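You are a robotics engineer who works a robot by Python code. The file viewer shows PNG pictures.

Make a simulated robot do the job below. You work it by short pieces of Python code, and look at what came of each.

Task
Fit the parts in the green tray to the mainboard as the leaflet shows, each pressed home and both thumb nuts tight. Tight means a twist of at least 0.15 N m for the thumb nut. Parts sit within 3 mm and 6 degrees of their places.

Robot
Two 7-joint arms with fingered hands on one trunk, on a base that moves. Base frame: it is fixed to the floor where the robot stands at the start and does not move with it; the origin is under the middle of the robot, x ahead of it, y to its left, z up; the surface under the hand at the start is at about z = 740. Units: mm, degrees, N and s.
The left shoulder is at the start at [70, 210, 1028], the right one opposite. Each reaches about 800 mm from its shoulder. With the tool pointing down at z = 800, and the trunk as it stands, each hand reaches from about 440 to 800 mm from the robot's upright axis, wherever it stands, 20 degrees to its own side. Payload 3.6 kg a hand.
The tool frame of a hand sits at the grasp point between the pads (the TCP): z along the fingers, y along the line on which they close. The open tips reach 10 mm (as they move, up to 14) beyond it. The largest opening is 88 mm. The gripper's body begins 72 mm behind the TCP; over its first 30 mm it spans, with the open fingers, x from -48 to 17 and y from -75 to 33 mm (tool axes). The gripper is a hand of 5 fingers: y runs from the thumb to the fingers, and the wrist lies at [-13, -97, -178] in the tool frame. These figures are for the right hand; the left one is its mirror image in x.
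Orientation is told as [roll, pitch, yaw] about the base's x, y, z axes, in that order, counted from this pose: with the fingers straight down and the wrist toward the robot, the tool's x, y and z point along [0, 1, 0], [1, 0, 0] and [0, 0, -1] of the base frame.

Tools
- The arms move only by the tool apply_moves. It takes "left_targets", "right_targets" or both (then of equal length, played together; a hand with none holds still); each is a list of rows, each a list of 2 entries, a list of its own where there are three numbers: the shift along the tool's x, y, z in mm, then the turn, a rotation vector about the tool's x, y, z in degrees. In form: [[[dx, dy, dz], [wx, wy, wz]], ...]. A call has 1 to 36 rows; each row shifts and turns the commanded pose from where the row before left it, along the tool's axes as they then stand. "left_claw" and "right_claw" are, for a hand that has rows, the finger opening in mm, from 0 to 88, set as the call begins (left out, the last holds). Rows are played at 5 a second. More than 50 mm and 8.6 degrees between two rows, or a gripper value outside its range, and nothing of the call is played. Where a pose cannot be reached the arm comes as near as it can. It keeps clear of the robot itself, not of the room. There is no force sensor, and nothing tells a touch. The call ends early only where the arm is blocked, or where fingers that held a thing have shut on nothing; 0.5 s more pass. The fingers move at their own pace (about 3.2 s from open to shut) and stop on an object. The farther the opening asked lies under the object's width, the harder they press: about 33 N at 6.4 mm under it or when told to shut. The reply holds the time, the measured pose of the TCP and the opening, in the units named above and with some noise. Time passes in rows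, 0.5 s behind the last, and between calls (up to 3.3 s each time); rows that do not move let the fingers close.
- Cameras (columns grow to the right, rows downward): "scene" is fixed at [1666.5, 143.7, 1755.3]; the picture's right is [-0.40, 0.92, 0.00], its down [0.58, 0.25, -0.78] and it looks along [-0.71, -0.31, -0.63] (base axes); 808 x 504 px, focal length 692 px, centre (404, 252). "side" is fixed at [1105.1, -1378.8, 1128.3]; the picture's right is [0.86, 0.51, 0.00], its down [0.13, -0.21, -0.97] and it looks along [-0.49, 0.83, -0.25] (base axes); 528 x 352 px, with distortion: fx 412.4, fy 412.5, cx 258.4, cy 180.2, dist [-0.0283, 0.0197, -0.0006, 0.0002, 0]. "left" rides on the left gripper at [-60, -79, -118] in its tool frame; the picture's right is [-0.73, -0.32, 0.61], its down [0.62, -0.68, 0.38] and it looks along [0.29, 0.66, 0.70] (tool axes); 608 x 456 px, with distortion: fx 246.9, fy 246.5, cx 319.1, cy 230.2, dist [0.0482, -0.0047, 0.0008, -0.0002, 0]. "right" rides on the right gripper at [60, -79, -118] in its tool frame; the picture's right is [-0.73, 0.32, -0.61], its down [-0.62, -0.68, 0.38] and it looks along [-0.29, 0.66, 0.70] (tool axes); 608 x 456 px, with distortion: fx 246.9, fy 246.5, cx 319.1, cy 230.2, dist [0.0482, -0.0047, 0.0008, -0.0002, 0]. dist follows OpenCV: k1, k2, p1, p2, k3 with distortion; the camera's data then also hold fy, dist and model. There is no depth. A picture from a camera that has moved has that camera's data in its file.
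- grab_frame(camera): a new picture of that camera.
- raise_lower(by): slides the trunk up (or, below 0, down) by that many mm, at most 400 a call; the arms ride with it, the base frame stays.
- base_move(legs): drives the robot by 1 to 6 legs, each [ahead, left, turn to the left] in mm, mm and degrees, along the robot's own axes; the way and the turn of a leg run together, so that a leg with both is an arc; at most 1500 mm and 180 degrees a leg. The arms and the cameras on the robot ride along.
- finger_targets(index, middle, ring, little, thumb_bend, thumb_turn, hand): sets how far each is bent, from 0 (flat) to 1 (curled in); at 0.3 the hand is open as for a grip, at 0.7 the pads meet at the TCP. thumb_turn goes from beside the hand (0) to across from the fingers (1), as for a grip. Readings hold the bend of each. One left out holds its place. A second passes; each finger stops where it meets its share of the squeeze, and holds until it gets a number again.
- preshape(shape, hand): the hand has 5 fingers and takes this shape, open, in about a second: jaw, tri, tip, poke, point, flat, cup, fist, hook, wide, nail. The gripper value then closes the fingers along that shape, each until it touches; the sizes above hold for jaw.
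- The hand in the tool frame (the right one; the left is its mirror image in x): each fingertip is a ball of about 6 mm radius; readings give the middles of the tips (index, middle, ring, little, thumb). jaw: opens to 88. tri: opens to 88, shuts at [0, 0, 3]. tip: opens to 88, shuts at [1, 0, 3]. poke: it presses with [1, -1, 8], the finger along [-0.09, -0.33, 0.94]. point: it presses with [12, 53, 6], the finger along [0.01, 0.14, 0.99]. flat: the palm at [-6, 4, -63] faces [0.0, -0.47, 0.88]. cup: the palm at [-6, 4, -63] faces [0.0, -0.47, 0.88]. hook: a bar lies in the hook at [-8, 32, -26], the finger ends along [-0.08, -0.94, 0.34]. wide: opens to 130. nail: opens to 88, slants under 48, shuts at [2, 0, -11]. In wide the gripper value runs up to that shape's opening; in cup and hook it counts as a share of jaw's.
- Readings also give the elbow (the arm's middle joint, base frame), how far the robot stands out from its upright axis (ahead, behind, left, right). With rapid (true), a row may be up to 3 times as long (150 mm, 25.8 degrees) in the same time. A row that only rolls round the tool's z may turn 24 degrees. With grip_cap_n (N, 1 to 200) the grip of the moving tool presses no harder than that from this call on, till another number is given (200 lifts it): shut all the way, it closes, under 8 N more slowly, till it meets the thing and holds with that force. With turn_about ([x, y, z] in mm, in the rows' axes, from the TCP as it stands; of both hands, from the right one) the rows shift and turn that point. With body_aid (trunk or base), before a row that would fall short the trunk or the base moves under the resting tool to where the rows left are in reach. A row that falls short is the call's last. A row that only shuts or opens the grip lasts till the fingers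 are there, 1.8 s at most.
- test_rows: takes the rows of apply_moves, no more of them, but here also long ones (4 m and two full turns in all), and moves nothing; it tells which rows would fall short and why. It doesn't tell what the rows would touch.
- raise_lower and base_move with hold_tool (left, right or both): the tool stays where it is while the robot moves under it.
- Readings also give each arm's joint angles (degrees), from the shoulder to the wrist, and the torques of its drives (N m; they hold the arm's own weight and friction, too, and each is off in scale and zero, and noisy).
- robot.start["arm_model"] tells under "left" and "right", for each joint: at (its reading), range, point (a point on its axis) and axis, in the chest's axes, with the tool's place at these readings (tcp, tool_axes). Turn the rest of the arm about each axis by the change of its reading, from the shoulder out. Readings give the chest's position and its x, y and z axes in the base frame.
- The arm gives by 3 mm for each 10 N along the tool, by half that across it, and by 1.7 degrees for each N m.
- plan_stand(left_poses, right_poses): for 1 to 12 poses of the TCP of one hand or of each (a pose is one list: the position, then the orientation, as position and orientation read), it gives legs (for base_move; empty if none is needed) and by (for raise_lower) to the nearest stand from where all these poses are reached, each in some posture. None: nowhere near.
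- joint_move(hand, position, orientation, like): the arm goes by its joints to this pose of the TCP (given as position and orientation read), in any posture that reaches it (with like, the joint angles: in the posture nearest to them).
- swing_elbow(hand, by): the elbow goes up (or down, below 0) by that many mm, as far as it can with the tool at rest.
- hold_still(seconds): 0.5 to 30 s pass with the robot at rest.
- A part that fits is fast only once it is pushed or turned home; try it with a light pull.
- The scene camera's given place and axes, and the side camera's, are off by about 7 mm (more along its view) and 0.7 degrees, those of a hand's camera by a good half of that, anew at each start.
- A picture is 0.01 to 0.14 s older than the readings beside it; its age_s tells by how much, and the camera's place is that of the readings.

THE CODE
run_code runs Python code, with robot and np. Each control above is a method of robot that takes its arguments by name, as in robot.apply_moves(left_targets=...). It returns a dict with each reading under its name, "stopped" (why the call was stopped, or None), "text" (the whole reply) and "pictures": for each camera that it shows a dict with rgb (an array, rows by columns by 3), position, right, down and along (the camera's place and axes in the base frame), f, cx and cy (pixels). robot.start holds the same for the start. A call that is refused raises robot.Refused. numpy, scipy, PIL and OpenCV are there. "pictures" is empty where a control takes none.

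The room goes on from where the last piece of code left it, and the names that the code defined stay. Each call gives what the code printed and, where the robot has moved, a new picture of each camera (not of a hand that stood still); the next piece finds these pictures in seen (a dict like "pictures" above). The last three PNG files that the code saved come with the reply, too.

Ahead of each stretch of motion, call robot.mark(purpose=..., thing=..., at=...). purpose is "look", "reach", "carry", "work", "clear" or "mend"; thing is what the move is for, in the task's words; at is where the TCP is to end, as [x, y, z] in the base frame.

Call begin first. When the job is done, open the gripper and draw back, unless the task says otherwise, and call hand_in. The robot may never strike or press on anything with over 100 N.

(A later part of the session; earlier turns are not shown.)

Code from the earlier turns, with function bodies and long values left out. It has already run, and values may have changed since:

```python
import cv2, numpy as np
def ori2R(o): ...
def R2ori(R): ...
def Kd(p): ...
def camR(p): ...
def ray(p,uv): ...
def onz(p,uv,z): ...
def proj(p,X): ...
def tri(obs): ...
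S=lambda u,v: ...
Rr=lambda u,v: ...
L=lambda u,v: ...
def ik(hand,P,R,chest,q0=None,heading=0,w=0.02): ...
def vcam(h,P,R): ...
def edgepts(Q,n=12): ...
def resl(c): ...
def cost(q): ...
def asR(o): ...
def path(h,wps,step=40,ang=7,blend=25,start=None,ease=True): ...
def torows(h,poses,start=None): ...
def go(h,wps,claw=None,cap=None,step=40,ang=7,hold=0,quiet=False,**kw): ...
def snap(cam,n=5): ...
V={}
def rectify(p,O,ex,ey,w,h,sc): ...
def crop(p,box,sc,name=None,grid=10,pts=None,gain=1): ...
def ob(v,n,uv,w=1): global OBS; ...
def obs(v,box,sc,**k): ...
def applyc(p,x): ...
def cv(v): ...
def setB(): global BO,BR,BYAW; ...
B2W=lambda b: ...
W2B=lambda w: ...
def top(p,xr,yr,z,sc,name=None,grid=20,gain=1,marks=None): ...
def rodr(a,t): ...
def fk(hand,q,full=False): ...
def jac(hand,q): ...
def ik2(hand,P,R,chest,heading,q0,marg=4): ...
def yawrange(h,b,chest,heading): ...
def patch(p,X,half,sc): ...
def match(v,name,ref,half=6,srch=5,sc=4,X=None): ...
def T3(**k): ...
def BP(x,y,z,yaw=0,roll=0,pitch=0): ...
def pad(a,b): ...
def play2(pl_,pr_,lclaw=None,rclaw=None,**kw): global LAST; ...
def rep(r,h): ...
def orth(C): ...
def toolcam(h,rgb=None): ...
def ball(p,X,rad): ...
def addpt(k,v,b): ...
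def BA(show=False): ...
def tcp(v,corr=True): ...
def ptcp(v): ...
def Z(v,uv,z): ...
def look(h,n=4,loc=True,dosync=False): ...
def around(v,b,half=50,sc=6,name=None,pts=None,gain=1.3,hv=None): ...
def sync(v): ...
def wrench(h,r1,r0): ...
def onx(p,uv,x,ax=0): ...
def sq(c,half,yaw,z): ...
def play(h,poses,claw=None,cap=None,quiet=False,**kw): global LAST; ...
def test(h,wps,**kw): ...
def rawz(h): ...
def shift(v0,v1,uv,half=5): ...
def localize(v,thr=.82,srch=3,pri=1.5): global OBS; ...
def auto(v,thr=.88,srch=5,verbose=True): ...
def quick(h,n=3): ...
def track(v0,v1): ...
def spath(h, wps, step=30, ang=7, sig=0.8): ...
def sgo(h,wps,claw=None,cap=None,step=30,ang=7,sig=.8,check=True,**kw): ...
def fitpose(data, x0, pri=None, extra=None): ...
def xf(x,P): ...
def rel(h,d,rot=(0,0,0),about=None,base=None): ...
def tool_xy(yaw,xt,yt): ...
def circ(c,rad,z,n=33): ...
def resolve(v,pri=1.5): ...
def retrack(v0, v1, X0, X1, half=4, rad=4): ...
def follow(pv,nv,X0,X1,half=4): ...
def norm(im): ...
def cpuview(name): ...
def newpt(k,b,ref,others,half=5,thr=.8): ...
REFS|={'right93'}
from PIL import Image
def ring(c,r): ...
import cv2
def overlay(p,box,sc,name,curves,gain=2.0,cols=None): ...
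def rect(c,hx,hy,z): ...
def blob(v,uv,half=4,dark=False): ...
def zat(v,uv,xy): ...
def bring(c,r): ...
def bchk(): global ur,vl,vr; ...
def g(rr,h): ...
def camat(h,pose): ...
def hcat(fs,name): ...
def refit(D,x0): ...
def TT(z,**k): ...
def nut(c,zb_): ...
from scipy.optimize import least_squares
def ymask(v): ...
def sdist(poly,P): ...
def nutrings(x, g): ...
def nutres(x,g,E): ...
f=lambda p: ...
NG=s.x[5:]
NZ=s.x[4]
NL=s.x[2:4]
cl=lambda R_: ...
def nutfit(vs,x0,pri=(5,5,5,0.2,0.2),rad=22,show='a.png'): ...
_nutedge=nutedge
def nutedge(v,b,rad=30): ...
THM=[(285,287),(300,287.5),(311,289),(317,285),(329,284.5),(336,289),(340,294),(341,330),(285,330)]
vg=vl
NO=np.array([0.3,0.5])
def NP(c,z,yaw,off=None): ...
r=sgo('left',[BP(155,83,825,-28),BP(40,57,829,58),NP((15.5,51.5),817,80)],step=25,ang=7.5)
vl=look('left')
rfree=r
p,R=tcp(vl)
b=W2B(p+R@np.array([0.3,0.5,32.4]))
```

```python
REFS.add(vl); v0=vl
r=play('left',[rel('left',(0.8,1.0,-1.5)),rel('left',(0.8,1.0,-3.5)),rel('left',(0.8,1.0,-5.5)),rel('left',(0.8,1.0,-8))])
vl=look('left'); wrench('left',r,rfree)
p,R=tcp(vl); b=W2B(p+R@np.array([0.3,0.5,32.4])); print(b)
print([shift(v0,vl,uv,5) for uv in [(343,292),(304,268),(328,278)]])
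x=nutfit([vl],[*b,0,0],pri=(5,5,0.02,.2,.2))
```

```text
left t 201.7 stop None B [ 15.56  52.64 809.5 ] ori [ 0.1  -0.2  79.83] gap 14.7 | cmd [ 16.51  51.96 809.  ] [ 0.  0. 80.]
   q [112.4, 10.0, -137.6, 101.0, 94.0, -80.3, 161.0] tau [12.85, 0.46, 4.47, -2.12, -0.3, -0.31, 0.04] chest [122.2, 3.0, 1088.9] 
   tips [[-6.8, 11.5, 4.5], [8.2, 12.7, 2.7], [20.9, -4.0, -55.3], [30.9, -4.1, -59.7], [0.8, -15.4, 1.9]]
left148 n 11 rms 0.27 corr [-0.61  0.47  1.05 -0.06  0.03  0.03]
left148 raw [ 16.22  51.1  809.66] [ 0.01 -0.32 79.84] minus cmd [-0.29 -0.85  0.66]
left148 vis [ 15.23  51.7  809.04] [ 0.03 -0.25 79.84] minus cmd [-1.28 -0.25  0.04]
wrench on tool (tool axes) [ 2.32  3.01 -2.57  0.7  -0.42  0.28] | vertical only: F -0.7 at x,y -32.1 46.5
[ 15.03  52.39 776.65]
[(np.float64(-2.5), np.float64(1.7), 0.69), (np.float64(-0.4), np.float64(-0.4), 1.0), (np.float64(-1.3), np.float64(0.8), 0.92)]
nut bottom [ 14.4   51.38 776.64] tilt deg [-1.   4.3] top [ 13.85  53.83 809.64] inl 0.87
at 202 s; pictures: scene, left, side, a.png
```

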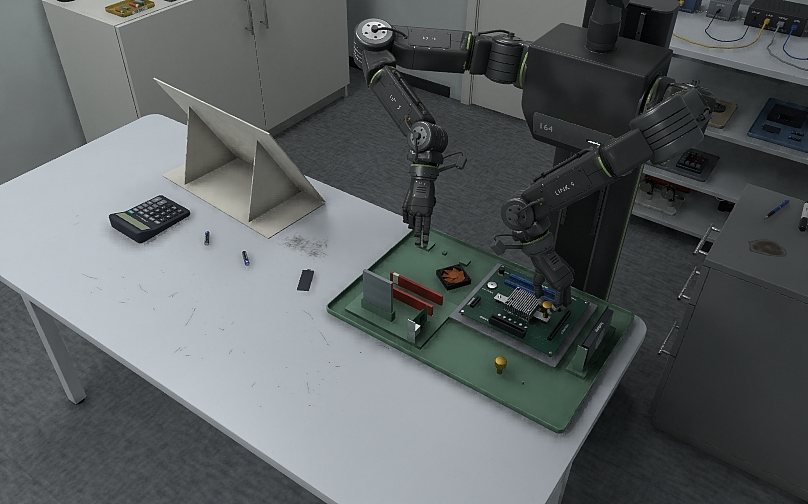

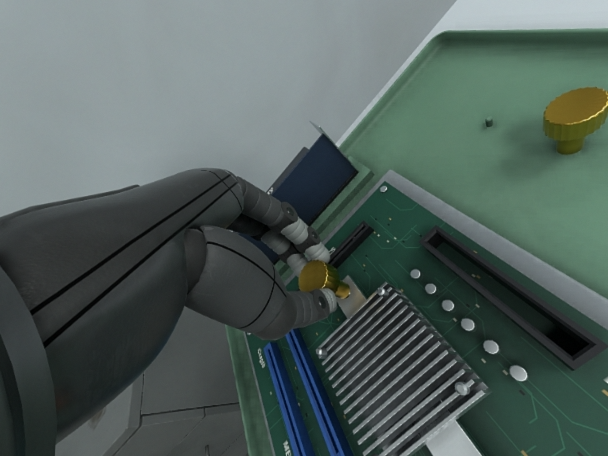

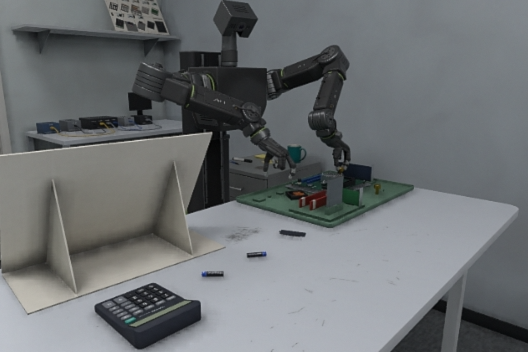

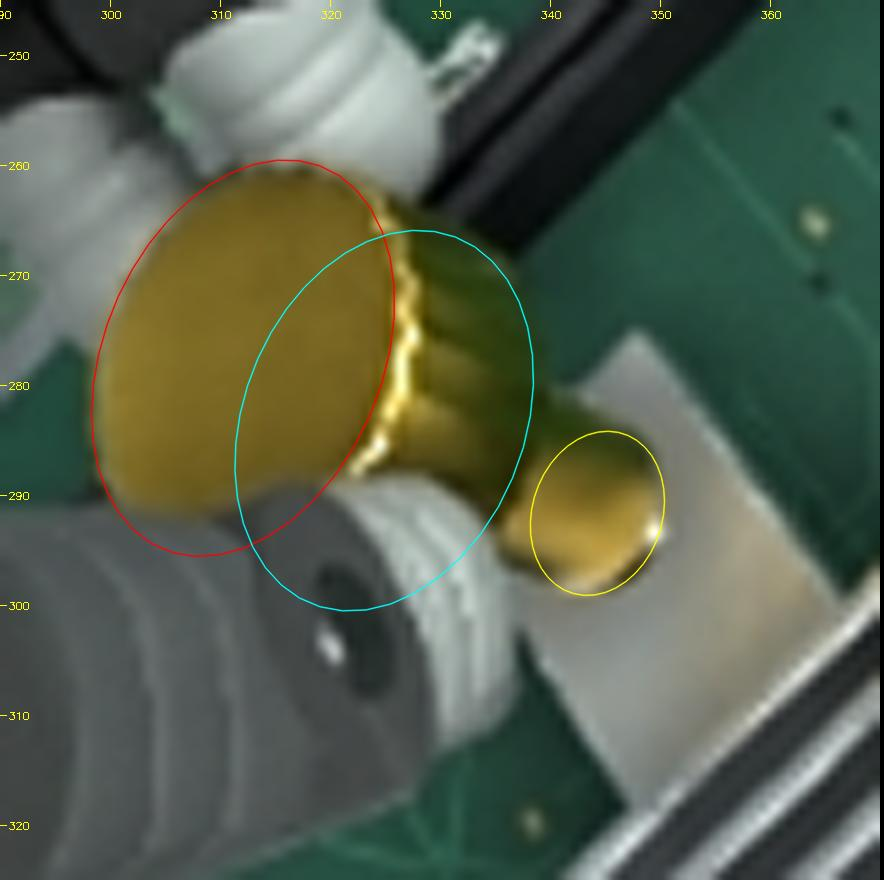

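```python
SL=np.array([15.0,52.05]); SR=np.array([14.9,-51.95])
x=nutfit([vl],[*SL,777.5,0,0],pri=(0.02,0.02,5,.0005,.0005))
x=nutfit([vl],[*SL,777.5,0,0],pri=(0.02,0.02,5,.2,.2),show='b.png')
```

```text
nut bottom [ 15.01  50.35 779.41] tilt deg [0.7 0. ] top [ 15.43  50.36 812.41] inl 0.81
nut bottom [ 14.06  52.05 775.64] tilt deg [-1.1  4.9] top [ 13.43  54.86 808.64] inl 0.85
at 202 s; pictures: a.png, b.png
```

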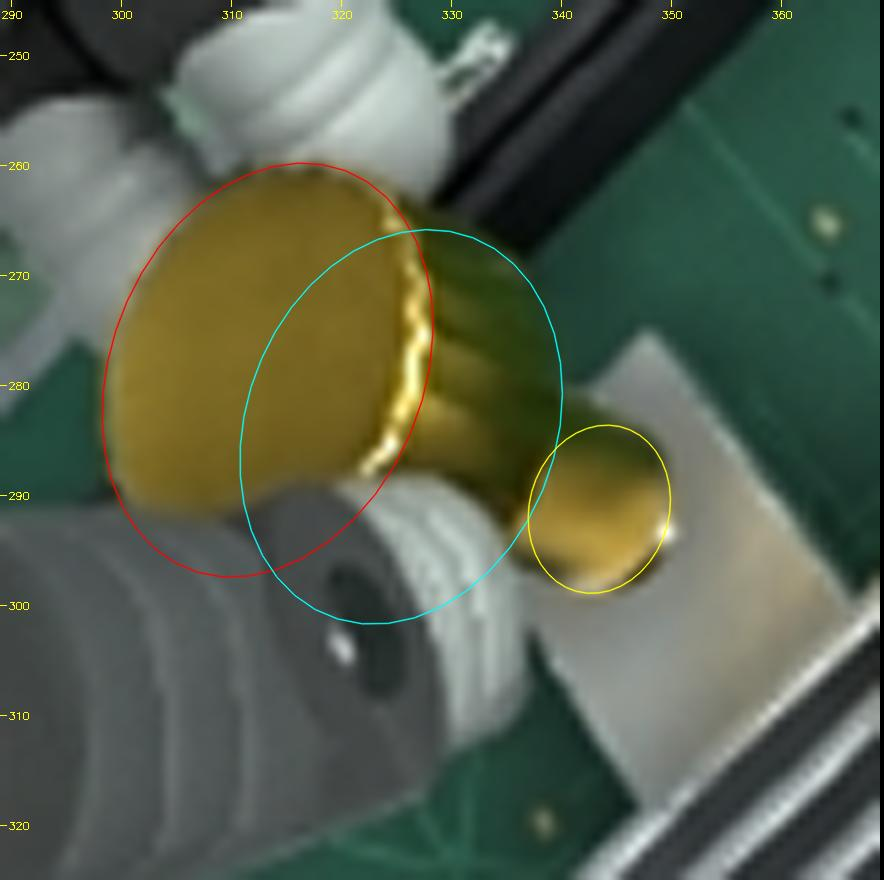

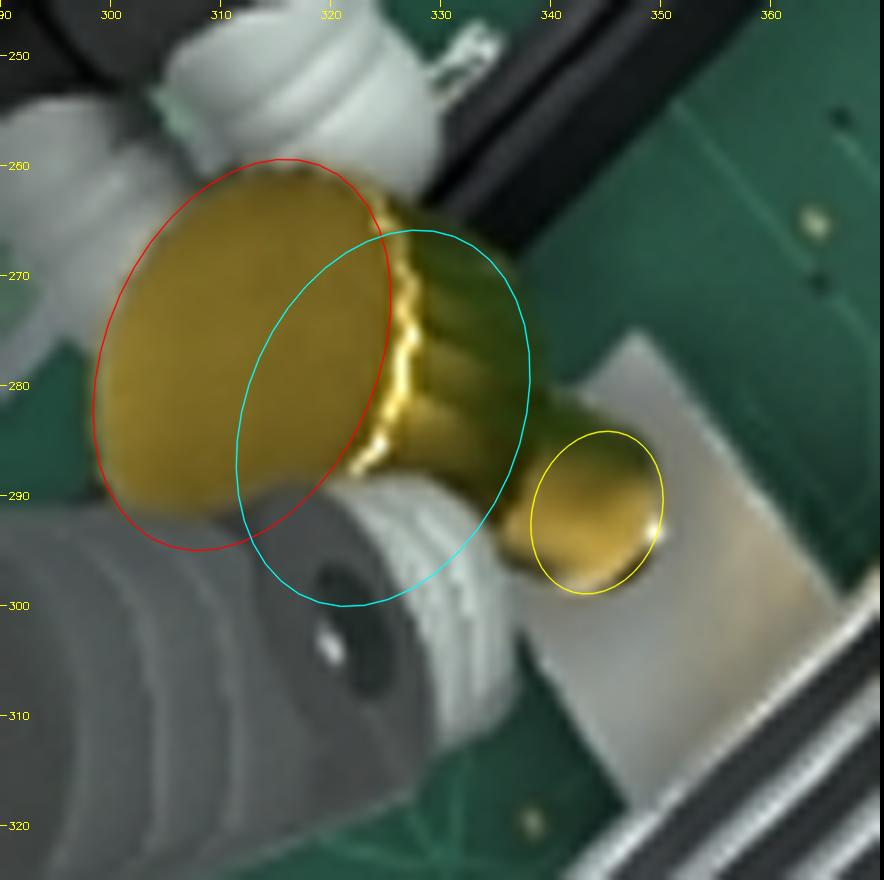

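```python
print(zat(vl,(313.3,278.2),SL),zat(vl,(343.3,290.5),SL))
for z in [776.6,777.6]: print(Z(vl,(343.3,290.5),z),Z(vl,(313.3,278.2),z+33))
def nutshow(v,x,name='a.png',hw=40):
    u,w=proj(cv(v),B2W(np.array(x[:3])+[0,0,15])).astype(int)
    u=min(max(u,hw),608-hw); w=min(max(w,hw),456-hw)
    overlay(cv(v),(u-hw,w-hw,u+hw,w+hw),480//hw,name,cl([nutrings(list(x)+[0,0],NG)[k] for k in (0,1,3)])+[rect((14.8,np.sign(x[1])*45),9,16,773.7)],gain=1.8)
nutshow(vl,[*SL,777.2])
```

```text
(np.float64(809.45), np.float64(1.0)) (np.float64(776.78), np.float64(0.93))
[ 14.38  51.89 776.6 ] [ 14.56  51.66 809.6 ]
[ 14.72  51.28 777.6 ] [ 15.    50.87 810.6 ]
at 202 s; pictures: a.png
```

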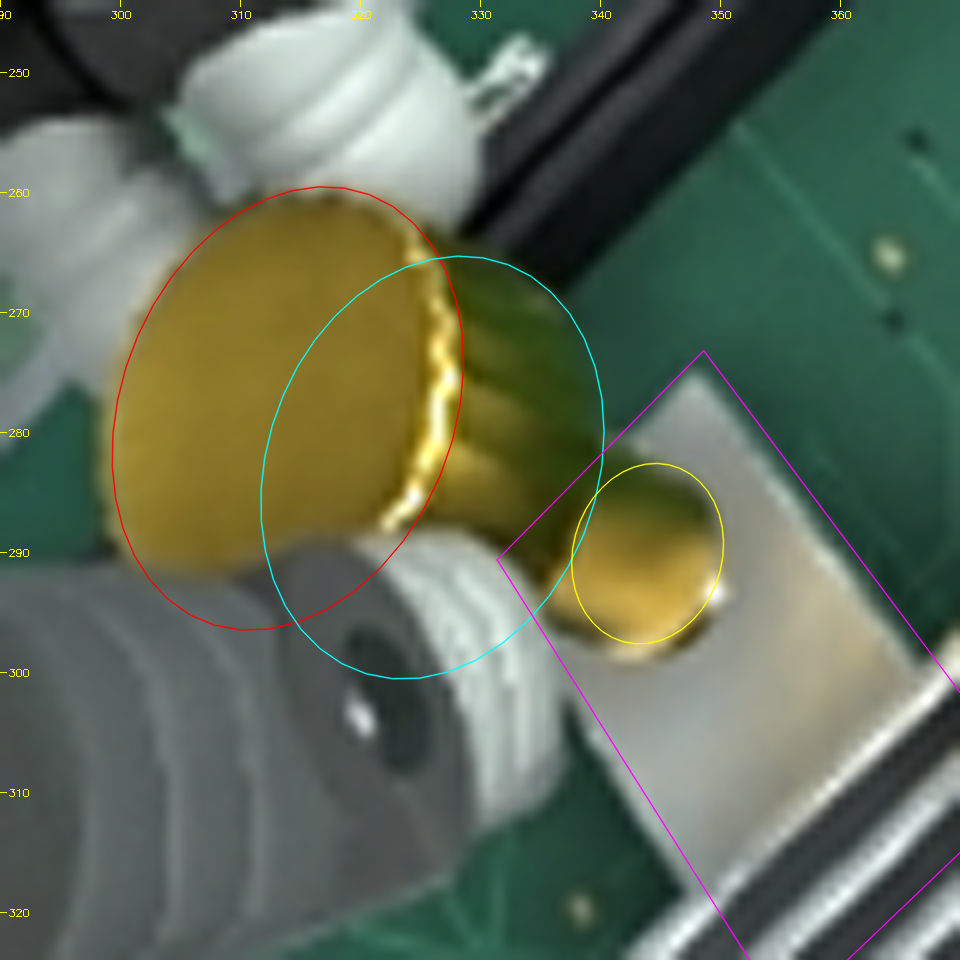

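```python
robot.mark(purpose='work',thing='thumb nut',at=B2W(np.array([15,52,806])).tolist())
c0=np.array([16.5,52.4]); NO=np.array([0.4,0.3])
v0=vl
rows=[NP(c0,807.8,80),NP(c0,807,80)]+[NP(c0,807,y) for y in (73,65,57,49,41,33,25,20)]
r=play('left',rows)
print({k:r[k] for k in r if 'allow' in k})
vl=look('left')
print([shift(v0,vl,uv,5) for uv in [(343,292),(304,268),(328,278)]])
nutshow(vl,[*SL,776])
```

```text
left t 204.3 stop None B [ 15.24  49.9  808.6 ] ori [ 0.3   0.   20.33] gap 13.6 | cmd [ 16.35  51.92 807.  ] [ 0.  0. 20.]
   q [113.3, 27.1, -137.8, 121.6, 51.3, -66.4, 128.0] tau [10.37, -0.23, 4.15, -0.46, -0.25, 0.01, -0.04] chest [120.2, 4.1, 1086.9] 
   tips [[-5.6, 11.9, 2.4], [8.2, 12.7, 2.7], [20.9, -4.0, -55.3], [30.9, -4.1, -59.7], [0.6, -13.6, 2.3]]
{"left joints allow a turn about the tool's z of": [60.0, -90.0]}
left149 n 17 rms 0.15 corr [ 0.22 -0.33  0.47 -0.    0.03 -0.02]
left149 raw [ 14.28  51.41 808.18] [ 0.18 -0.06 20.23] minus cmd [-2.08 -0.51  1.18]
left149 vis [ 14.77  51.29 807.79] [ 0.15 -0.05 20.24] minus cmd [-1.58 -0.63  0.79]
[(np.float64(4.0), np.float64(-4.0), 0.22), (np.float64(-0.2), np.float64(-0.5), 0.96), (np.float64(-0.4), np.float64(-0.7), 0.84)]
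at 204 s; pictures: scene, left, side, a.png
```

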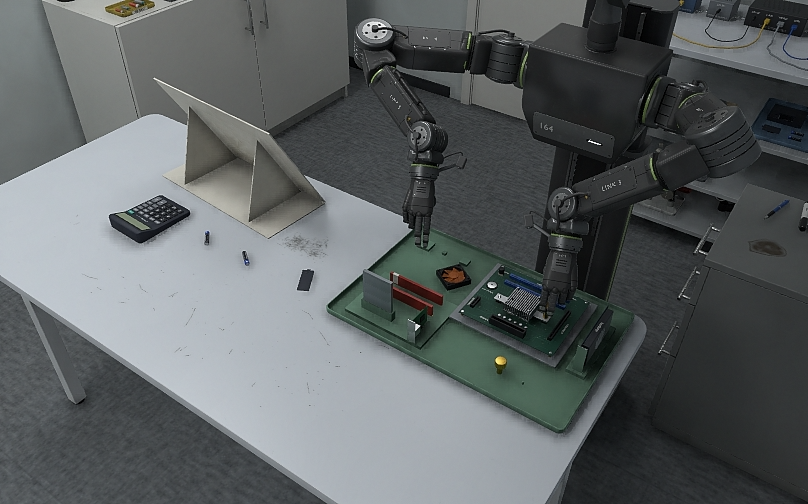

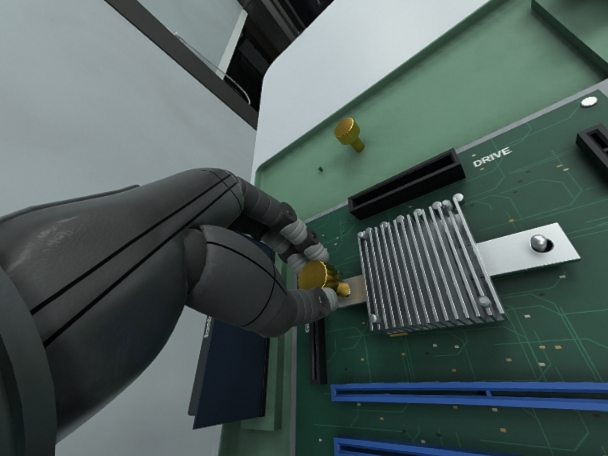

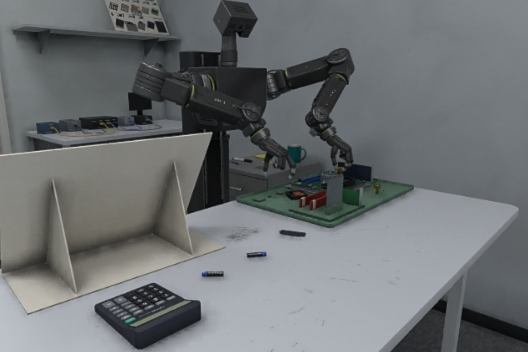

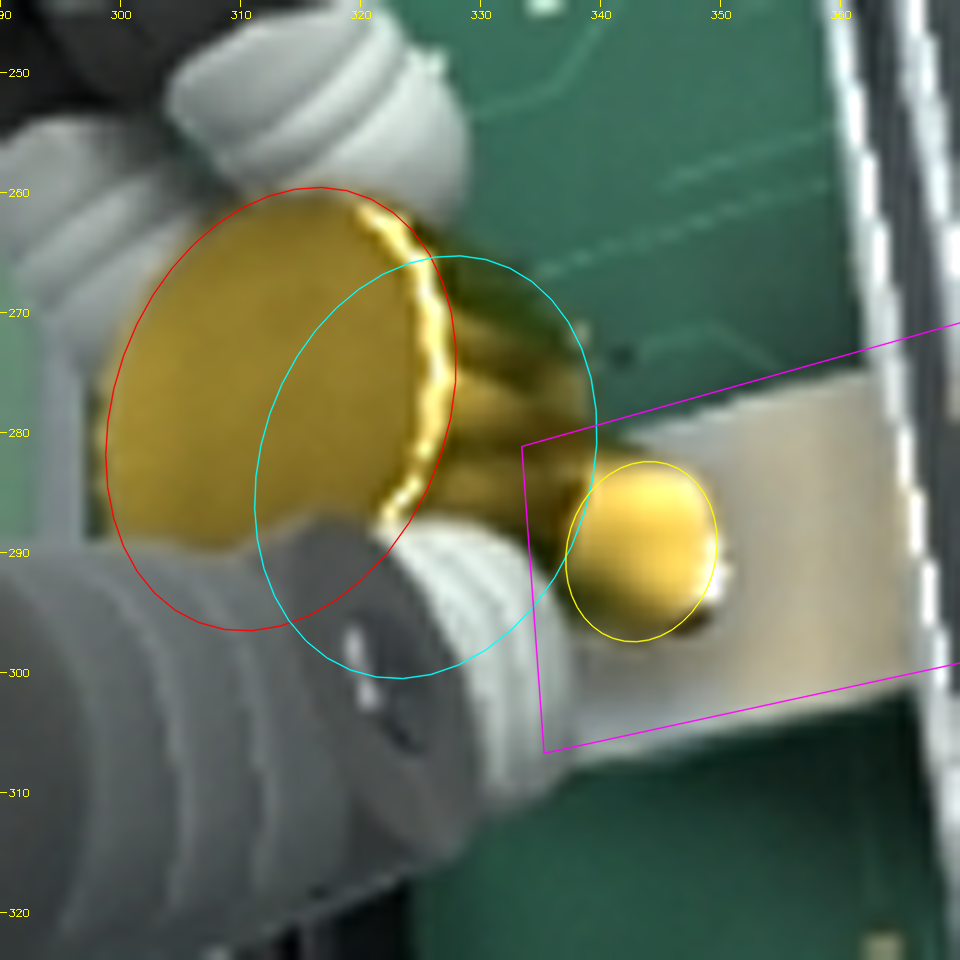

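```python
REFS.add(vl); v0=vl
ys=np.r_[15,np.arange(7,-138,-8),-140]
rows=[NP(c0,807-0.5*(20-y)/160,y) for y in ys]
print(test('left',[NP(c0,807,-60),NP(c0,806.5,-140)]))
r=play('left',rows)
print({k:r[k] for k in r if 'allow' in k})
vl=look('left')
print([shift(v0,vl,uv,5) for uv in [(343,292),(304,268),(328,278)]])
nutshow(vl,[*SL,776])
```

```text
24 every row is in reach
True
left t 209.0 stop None B [ 13.33  53.48 808.6 ] ori [   0.1     0.   -139.77] gap 12.4 | cmd [ 16.47  52.9  806.5 ] [   0.    0. -140.]
   q [91.1, 34.5, -110.4, 78.6, 132.5, -78.3, -106.8] tau [14.2, -0.38, 5.97, -1.68, 0.06, 0.4, -0.12] chest [121.5, 4.2, 1085.2] 
   tips [[-7.5, 12.0, 4.1], [8.0, 12.4, 4.0], [20.9, -4.0, -55.3], [30.9, -4.1, -59.7], [0.6, -13.6, 2.3]]
{"left joints allow a turn about the tool's z of": [30.0, -70.0]}
left150 n 12 rms 0.28 corr [-0.08  0.91 -0.69 -0.07 -0.03  0.03]
left150 raw [ 13.65  52.19 807.47] [   0.08    0.08 -139.68] minus cmd [-2.83 -0.71  0.97]
left150 vis [ 14.94  52.48 807.67] [   0.14    0.12 -139.64] minus cmd [-1.53 -0.42  1.17]
[(np.float64(4.0), np.float64(-4.0), 0.42), (np.float64(-3.8), np.float64(3.2), 0.57), (np.float64(1.5), np.float64(-0.4), 0.75)]
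at 209 s; pictures: scene, left, side, a.png
```

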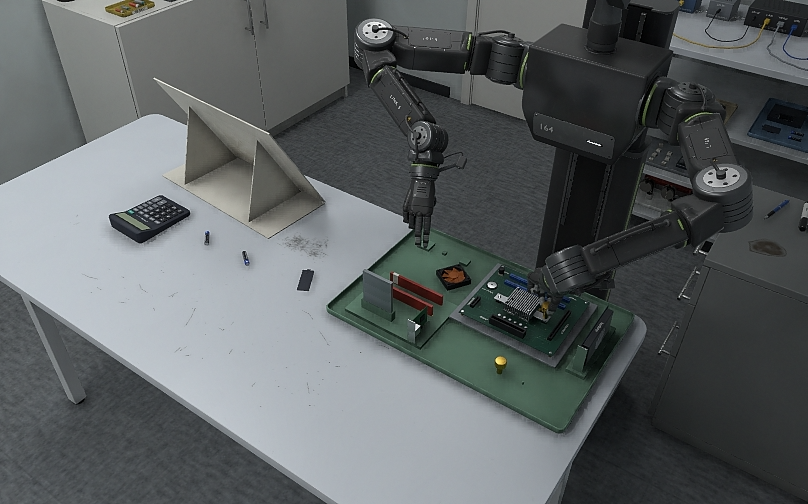

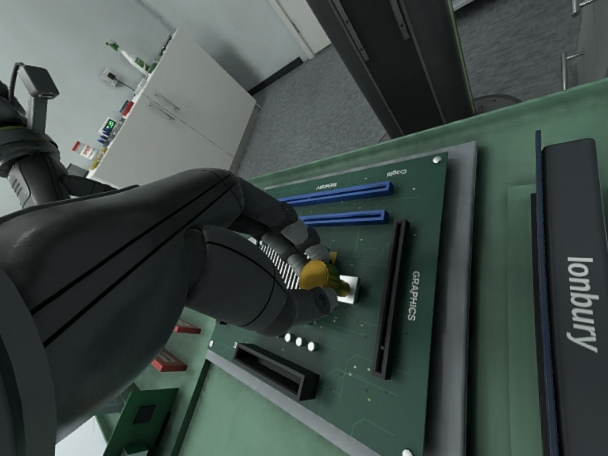

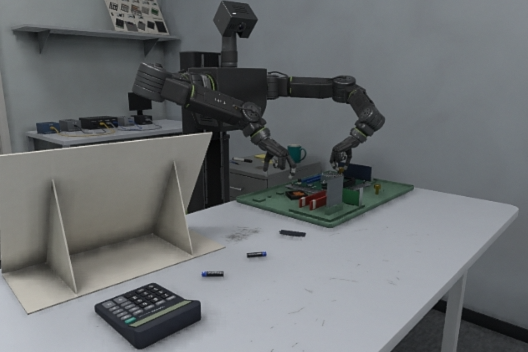

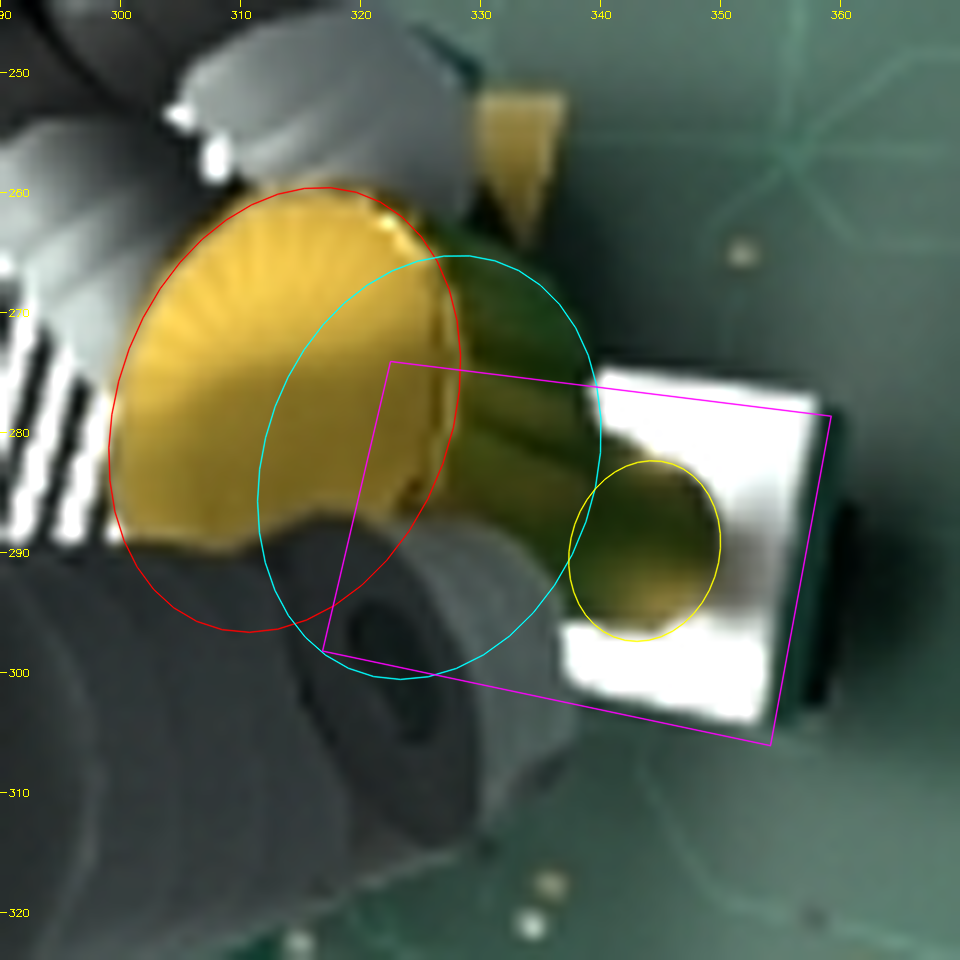

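```python
REFS.add(vl); v0=vl; rfree=r
r=play('left',[NP(c0,805,-141),NP(c0,803.5,-143)])
vl=look('left'); wrench('left',r,rfree)
print([shift(v0,vl,uv,5) for uv in [(347,285),(304,268),(324,266)]])
nutshow(vl,[*SL,776])
```

```text
left t 209.8 stop None B [ 14.1   53.24 807.1 ] ori [  -0.1     0.   -142.67] gap 12.5 | cmd [ 16.5  52.9 803.5] [   0.    0. -143.]
   q [93.0, 32.5, -114.7, 77.0, 135.3, -78.4, -110.9] tau [11.62, -0.33, 3.92, -1.49, -0.34, 0.49, -0.12] chest [120.9, 3.6, 1088.5] 
   tips [[-7.5, 12.0, 4.1], [7.4, 12.7, 2.8], [20.9, -4.0, -55.3], [30.9, -4.1, -59.7], [0.6, -13.6, 2.3]]
left151 n 13 rms 0.35 corr [ 0.11  0.9   0.47 -0.09 -0.03 -0.04]
left151 raw [ 13.95  52.91 807.88] [  -0.11   -0.07 -142.7 ] minus cmd [-2.55  0.01  4.38]
left151 vis [ 14.84  52.58 807.11] [  -0.09   -0.04 -142.61] minus cmd [-1.66 -0.32  3.61]
wrench on tool (tool axes) [ 0.79 -0.21 -6.17  0.14 -0.01  0.04] | vertical only: F -6.4 at x,y 18.2 -31.3
[(np.float64(-0.6), np.float64(0.1), 0.99), (np.float64(0.2), np.float64(-1.1), 0.96), (np.float64(-1.9), np.float64(-1.0), 0.91)]
at 210 s; pictures: scene, side, a.png
```

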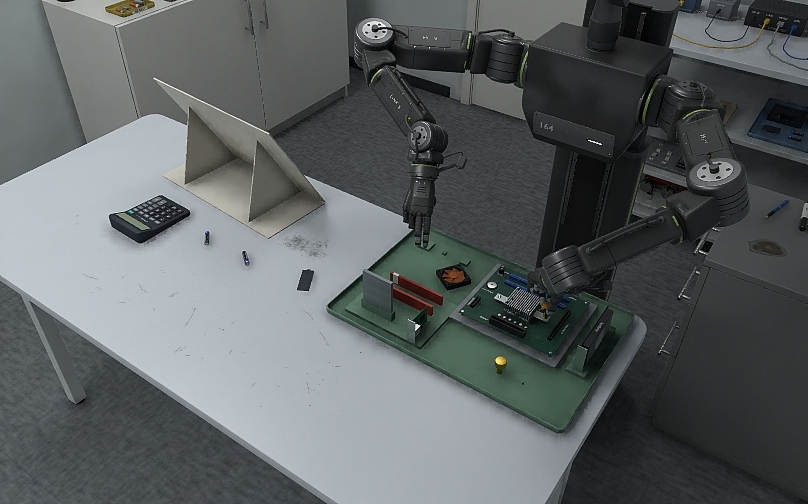

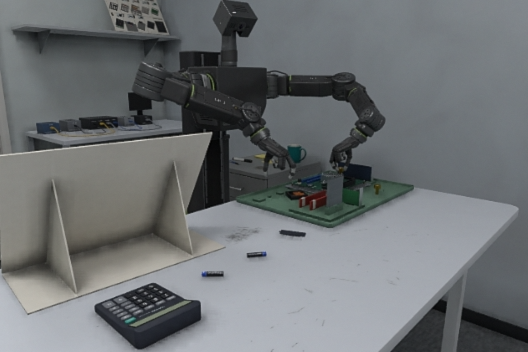

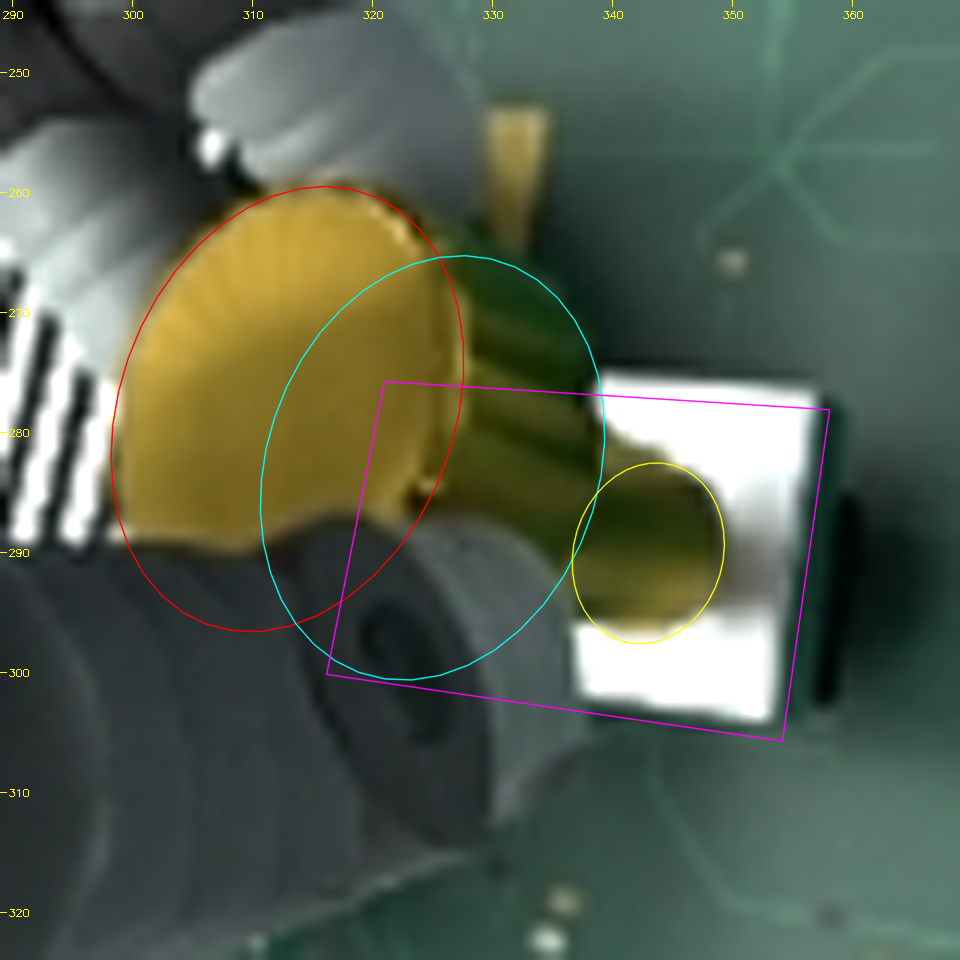

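```python
r=play('left',[NP(c0,806.5,-143),NP(c0,809,-143)])
vl=look('left'); wrench('left',r,rfree)
print([shift('left151',vl,uv,5) for uv in [(347,285),(304,268),(324,266),(355,278),(352,302)]])
nutshow(vl,[*SL,776])
```

```text
left t 210.3 stop None B [ 14.    53.22 807.6 ] ori [  -0.1     0.   -142.67] gap 12.5 | cmd [ 16.5  52.9 809. ] [   0.    0. -143.]
   q [93.1, 32.6, -114.7, 77.3, 135.2, -78.4, -110.7] tau [13.5, -0.44, 5.68, -0.87, 0.12, 0.1, -0.03] chest [122.7, 3.0, 1088.4] 
   tips [[-7.5, 12.0, 4.1], [7.4, 12.7, 2.8], [20.9, -4.0, -55.3], [30.9, -4.1, -59.7], [0.6, -13.6, 2.3]]
left152 n 13 rms 0.31 corr [ 0.45 -0.36  0.49 -0.    0.    0.01]
left152 raw [ 15.32  52.56 808.03] [  -0.14    0.02 -142.63] minus cmd [-1.18 -0.34 -0.97]
left152 vis [ 14.74  52.63 807.56] [  -0.13    0.03 -142.64] minus cmd [-1.75 -0.27 -1.44]
wrench on tool (tool axes) [ 2.24 -2.83  0.21 -0.38 -0.14  0.09] | vertical only: F -0.9 at x,y 272.5 -253.1
[(np.float64(0.0), np.float64(0.0), 1.0), (np.float64(0.4), np.float64(0.2), 0.99), (np.float64(0.0), np.float64(-0.1), 0.95), (np.float64(0.2), np.float64(0.3), 1.0), (np.float64(0.3), np.float64(0.2), 1.0)]
at 210 s; pictures: scene, side, a.png
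```

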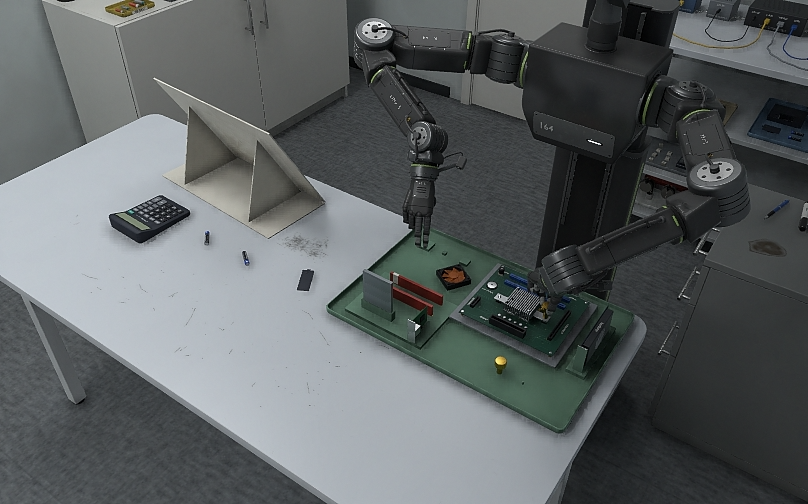

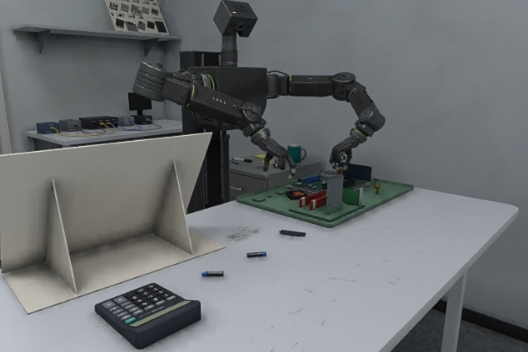

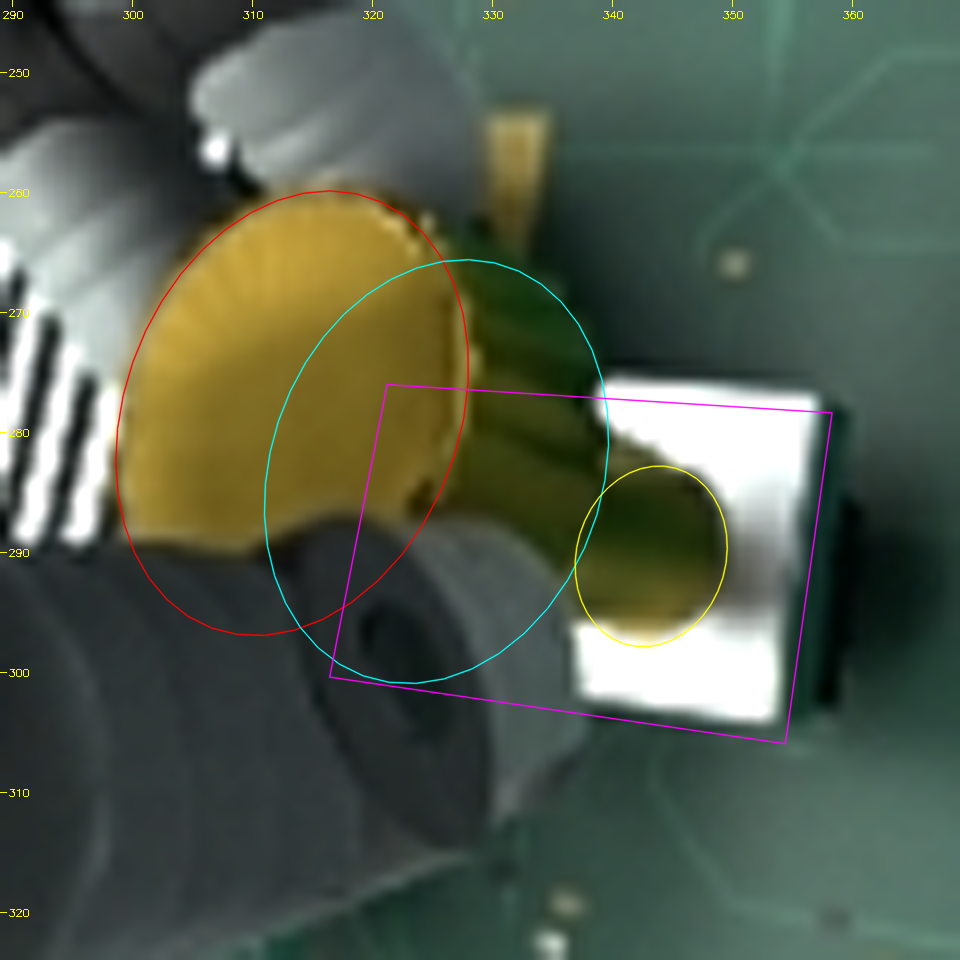

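```python
def yaws(a,b,st):
    n=int(np.ceil(abs(b-a)/st+1)); w=np.ones(n); w[0]=w[-1]=0.5
    return a+(b-a)*np.cumsum(w)/w.sum()
cT=np.array([16.4,52.5])
def windback(c,z,y0,y1,op=33):
    play('left',[BP(c[0],c[1],z+1.2,y0)]*2+[BP(c[0],c[1],z,y0)],claw=op,quiet=True)
    return play('left',[BP(c[0],c[1],z,y) for y in yaws(y0,y1,16)])
r=windback(cT,805.3,-143,80)
vl=look('left'); rfree=r
nutshow(vl,[*SL,776])
```

```text
left t 215.1 stop None B [ 14.57  52.01 805.7 ] ori [ 0.1  -0.3  80.03] gap 32.0 | cmd [ 16.4  52.5 805.3] [ 0.  0. 80.]
   q [111.5, 10.3, -137.3, 100.8, 93.4, -80.7, 161.3] tau [13.55, 0.6, 4.21, -2.49, -0.22, -0.53, -0.01] chest [122.3, 3.3, 1088.4] 
   tips [[-6.5, 22.9, 4.6], [8.2, 22.8, 4.5], [20.7, -6.2, -46.5], [31.0, -6.1, -51.7], [0.9, -23.9, 3.2]]
left153 n 10 rms 0.26 corr [ 0.26  0.98  0.47 -0.04  0.07  0.06]
left153 raw [ 14.52  52.3  805.99] [ 0.17 -0.3  79.94] minus cmd [-1.88 -0.2   0.69]
left153 vis [ 13.91  51.81 805.  ] [ 0.18 -0.2  79.9 ] minus cmd [-2.49 -0.69 -0.3 ]
at 215 s; pictures: scene, left, side, a.png
```

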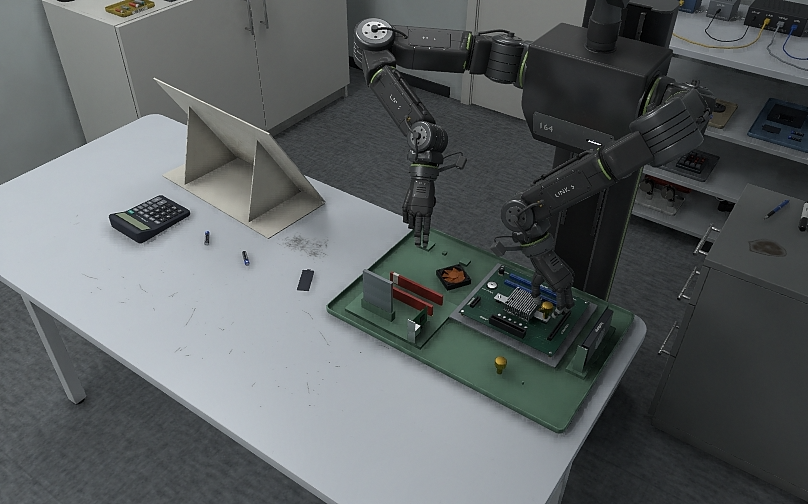

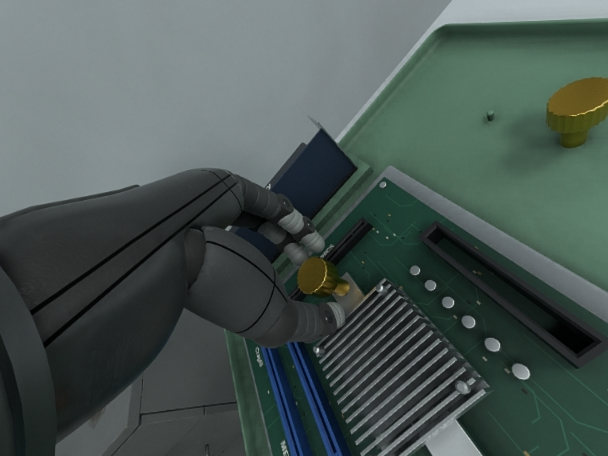

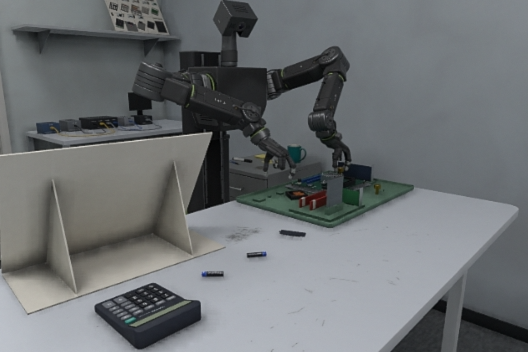

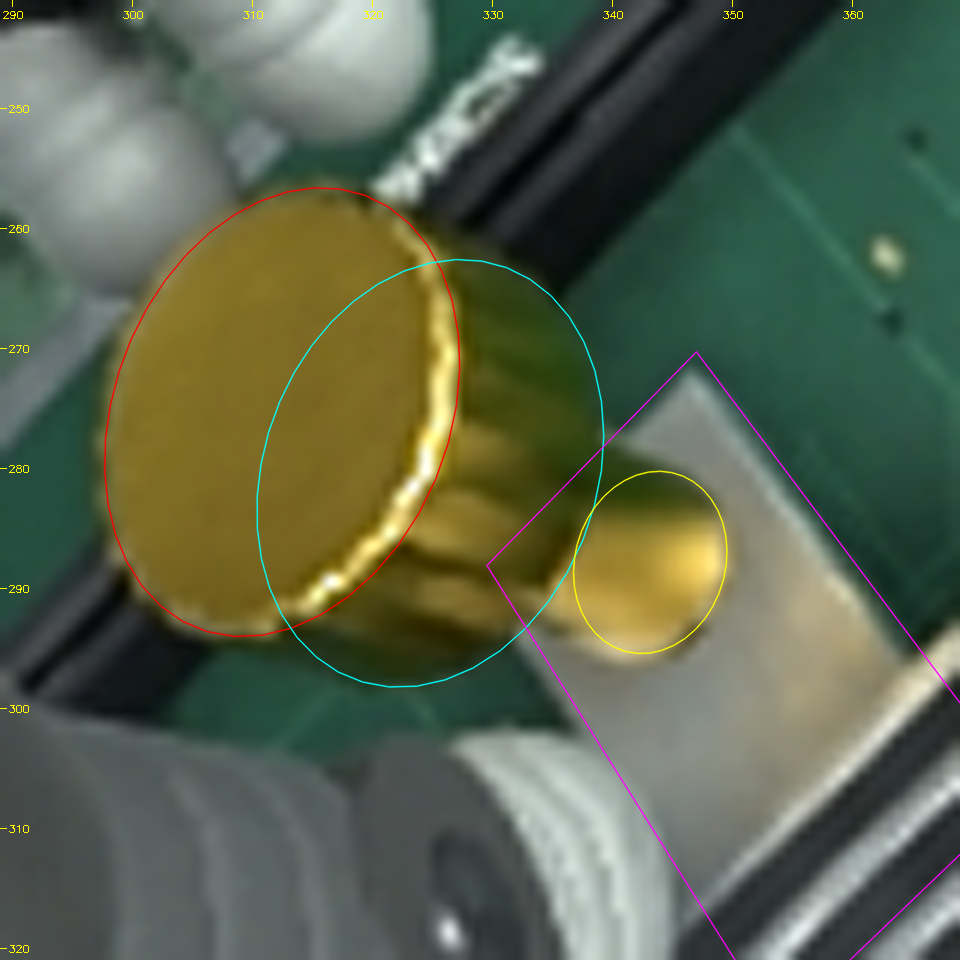

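```python
vopen=[vl]; REFS.add(vl)
def stroke(c,z,y0,y1,cap=15,st=14):
    play('left',[BP(c[0],c[1],z,y0)]*5,claw=8,cap=cap,quiet=True)
    return play('left',[BP(c[0],c[1],z,y) for y in yaws(y0,y1,st)])
cT=np.array([16.7,52.5])
r=stroke(cT,804.8,80,-143)
vl=look('left')
print([shift('left152',vl,uv,5) for uv in [(347,285),(304,268),(324,266),(355,278),(352,302)]])
nutshow(vl,[*SL,775])
```

```text
left t 221.6 stop None B [ 15.65  52.24 804.6 ] ori [  -0.1     0.2  -142.77] gap 13.1 | cmd [ 16.7  52.5 804.8] [   0.    0. -143.]
   q [91.4, 33.0, -112.0, 77.2, 133.0, -79.2, -109.7] tau [14.12, -0.84, 5.96, -0.5, 0.62, -0.17, 0.02] chest [122.2, 4.5, 1087.7] 
   tips [[-7.2, 13.0, 3.7], [7.2, 12.7, 3.4], [21.5, -4.5, -55.2], [31.5, -5.6, -59.0], [0.0, -14.0, 2.0]]
left154 n 12 rms 0.29 corr [-0.59  0.3   0.04 -0.03 -0.05  0.03]
left154 raw [ 15.09  53.08 803.92] [  -0.24    0.24 -142.73] minus cmd [-1.61  0.58 -0.88]
left154 vis [ 15.57  52.45 804.2 ] [  -0.17    0.25 -142.71] minus cmd [-1.13 -0.05 -0.6 ]
[(np.float64(-2.1), np.float64(-2.1), 0.96), (np.float64(-2.2), np.float64(-3.3), 0.95), (np.float64(-2.6), np.float64(-2.9), 0.91), (np.float64(-2.3), np.float64(-2.6), 0.99), (np.float64(-2.3), np.float64(-2.4), 1.0)]
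at 222 s; pictures: scene, left, side, a.png
```

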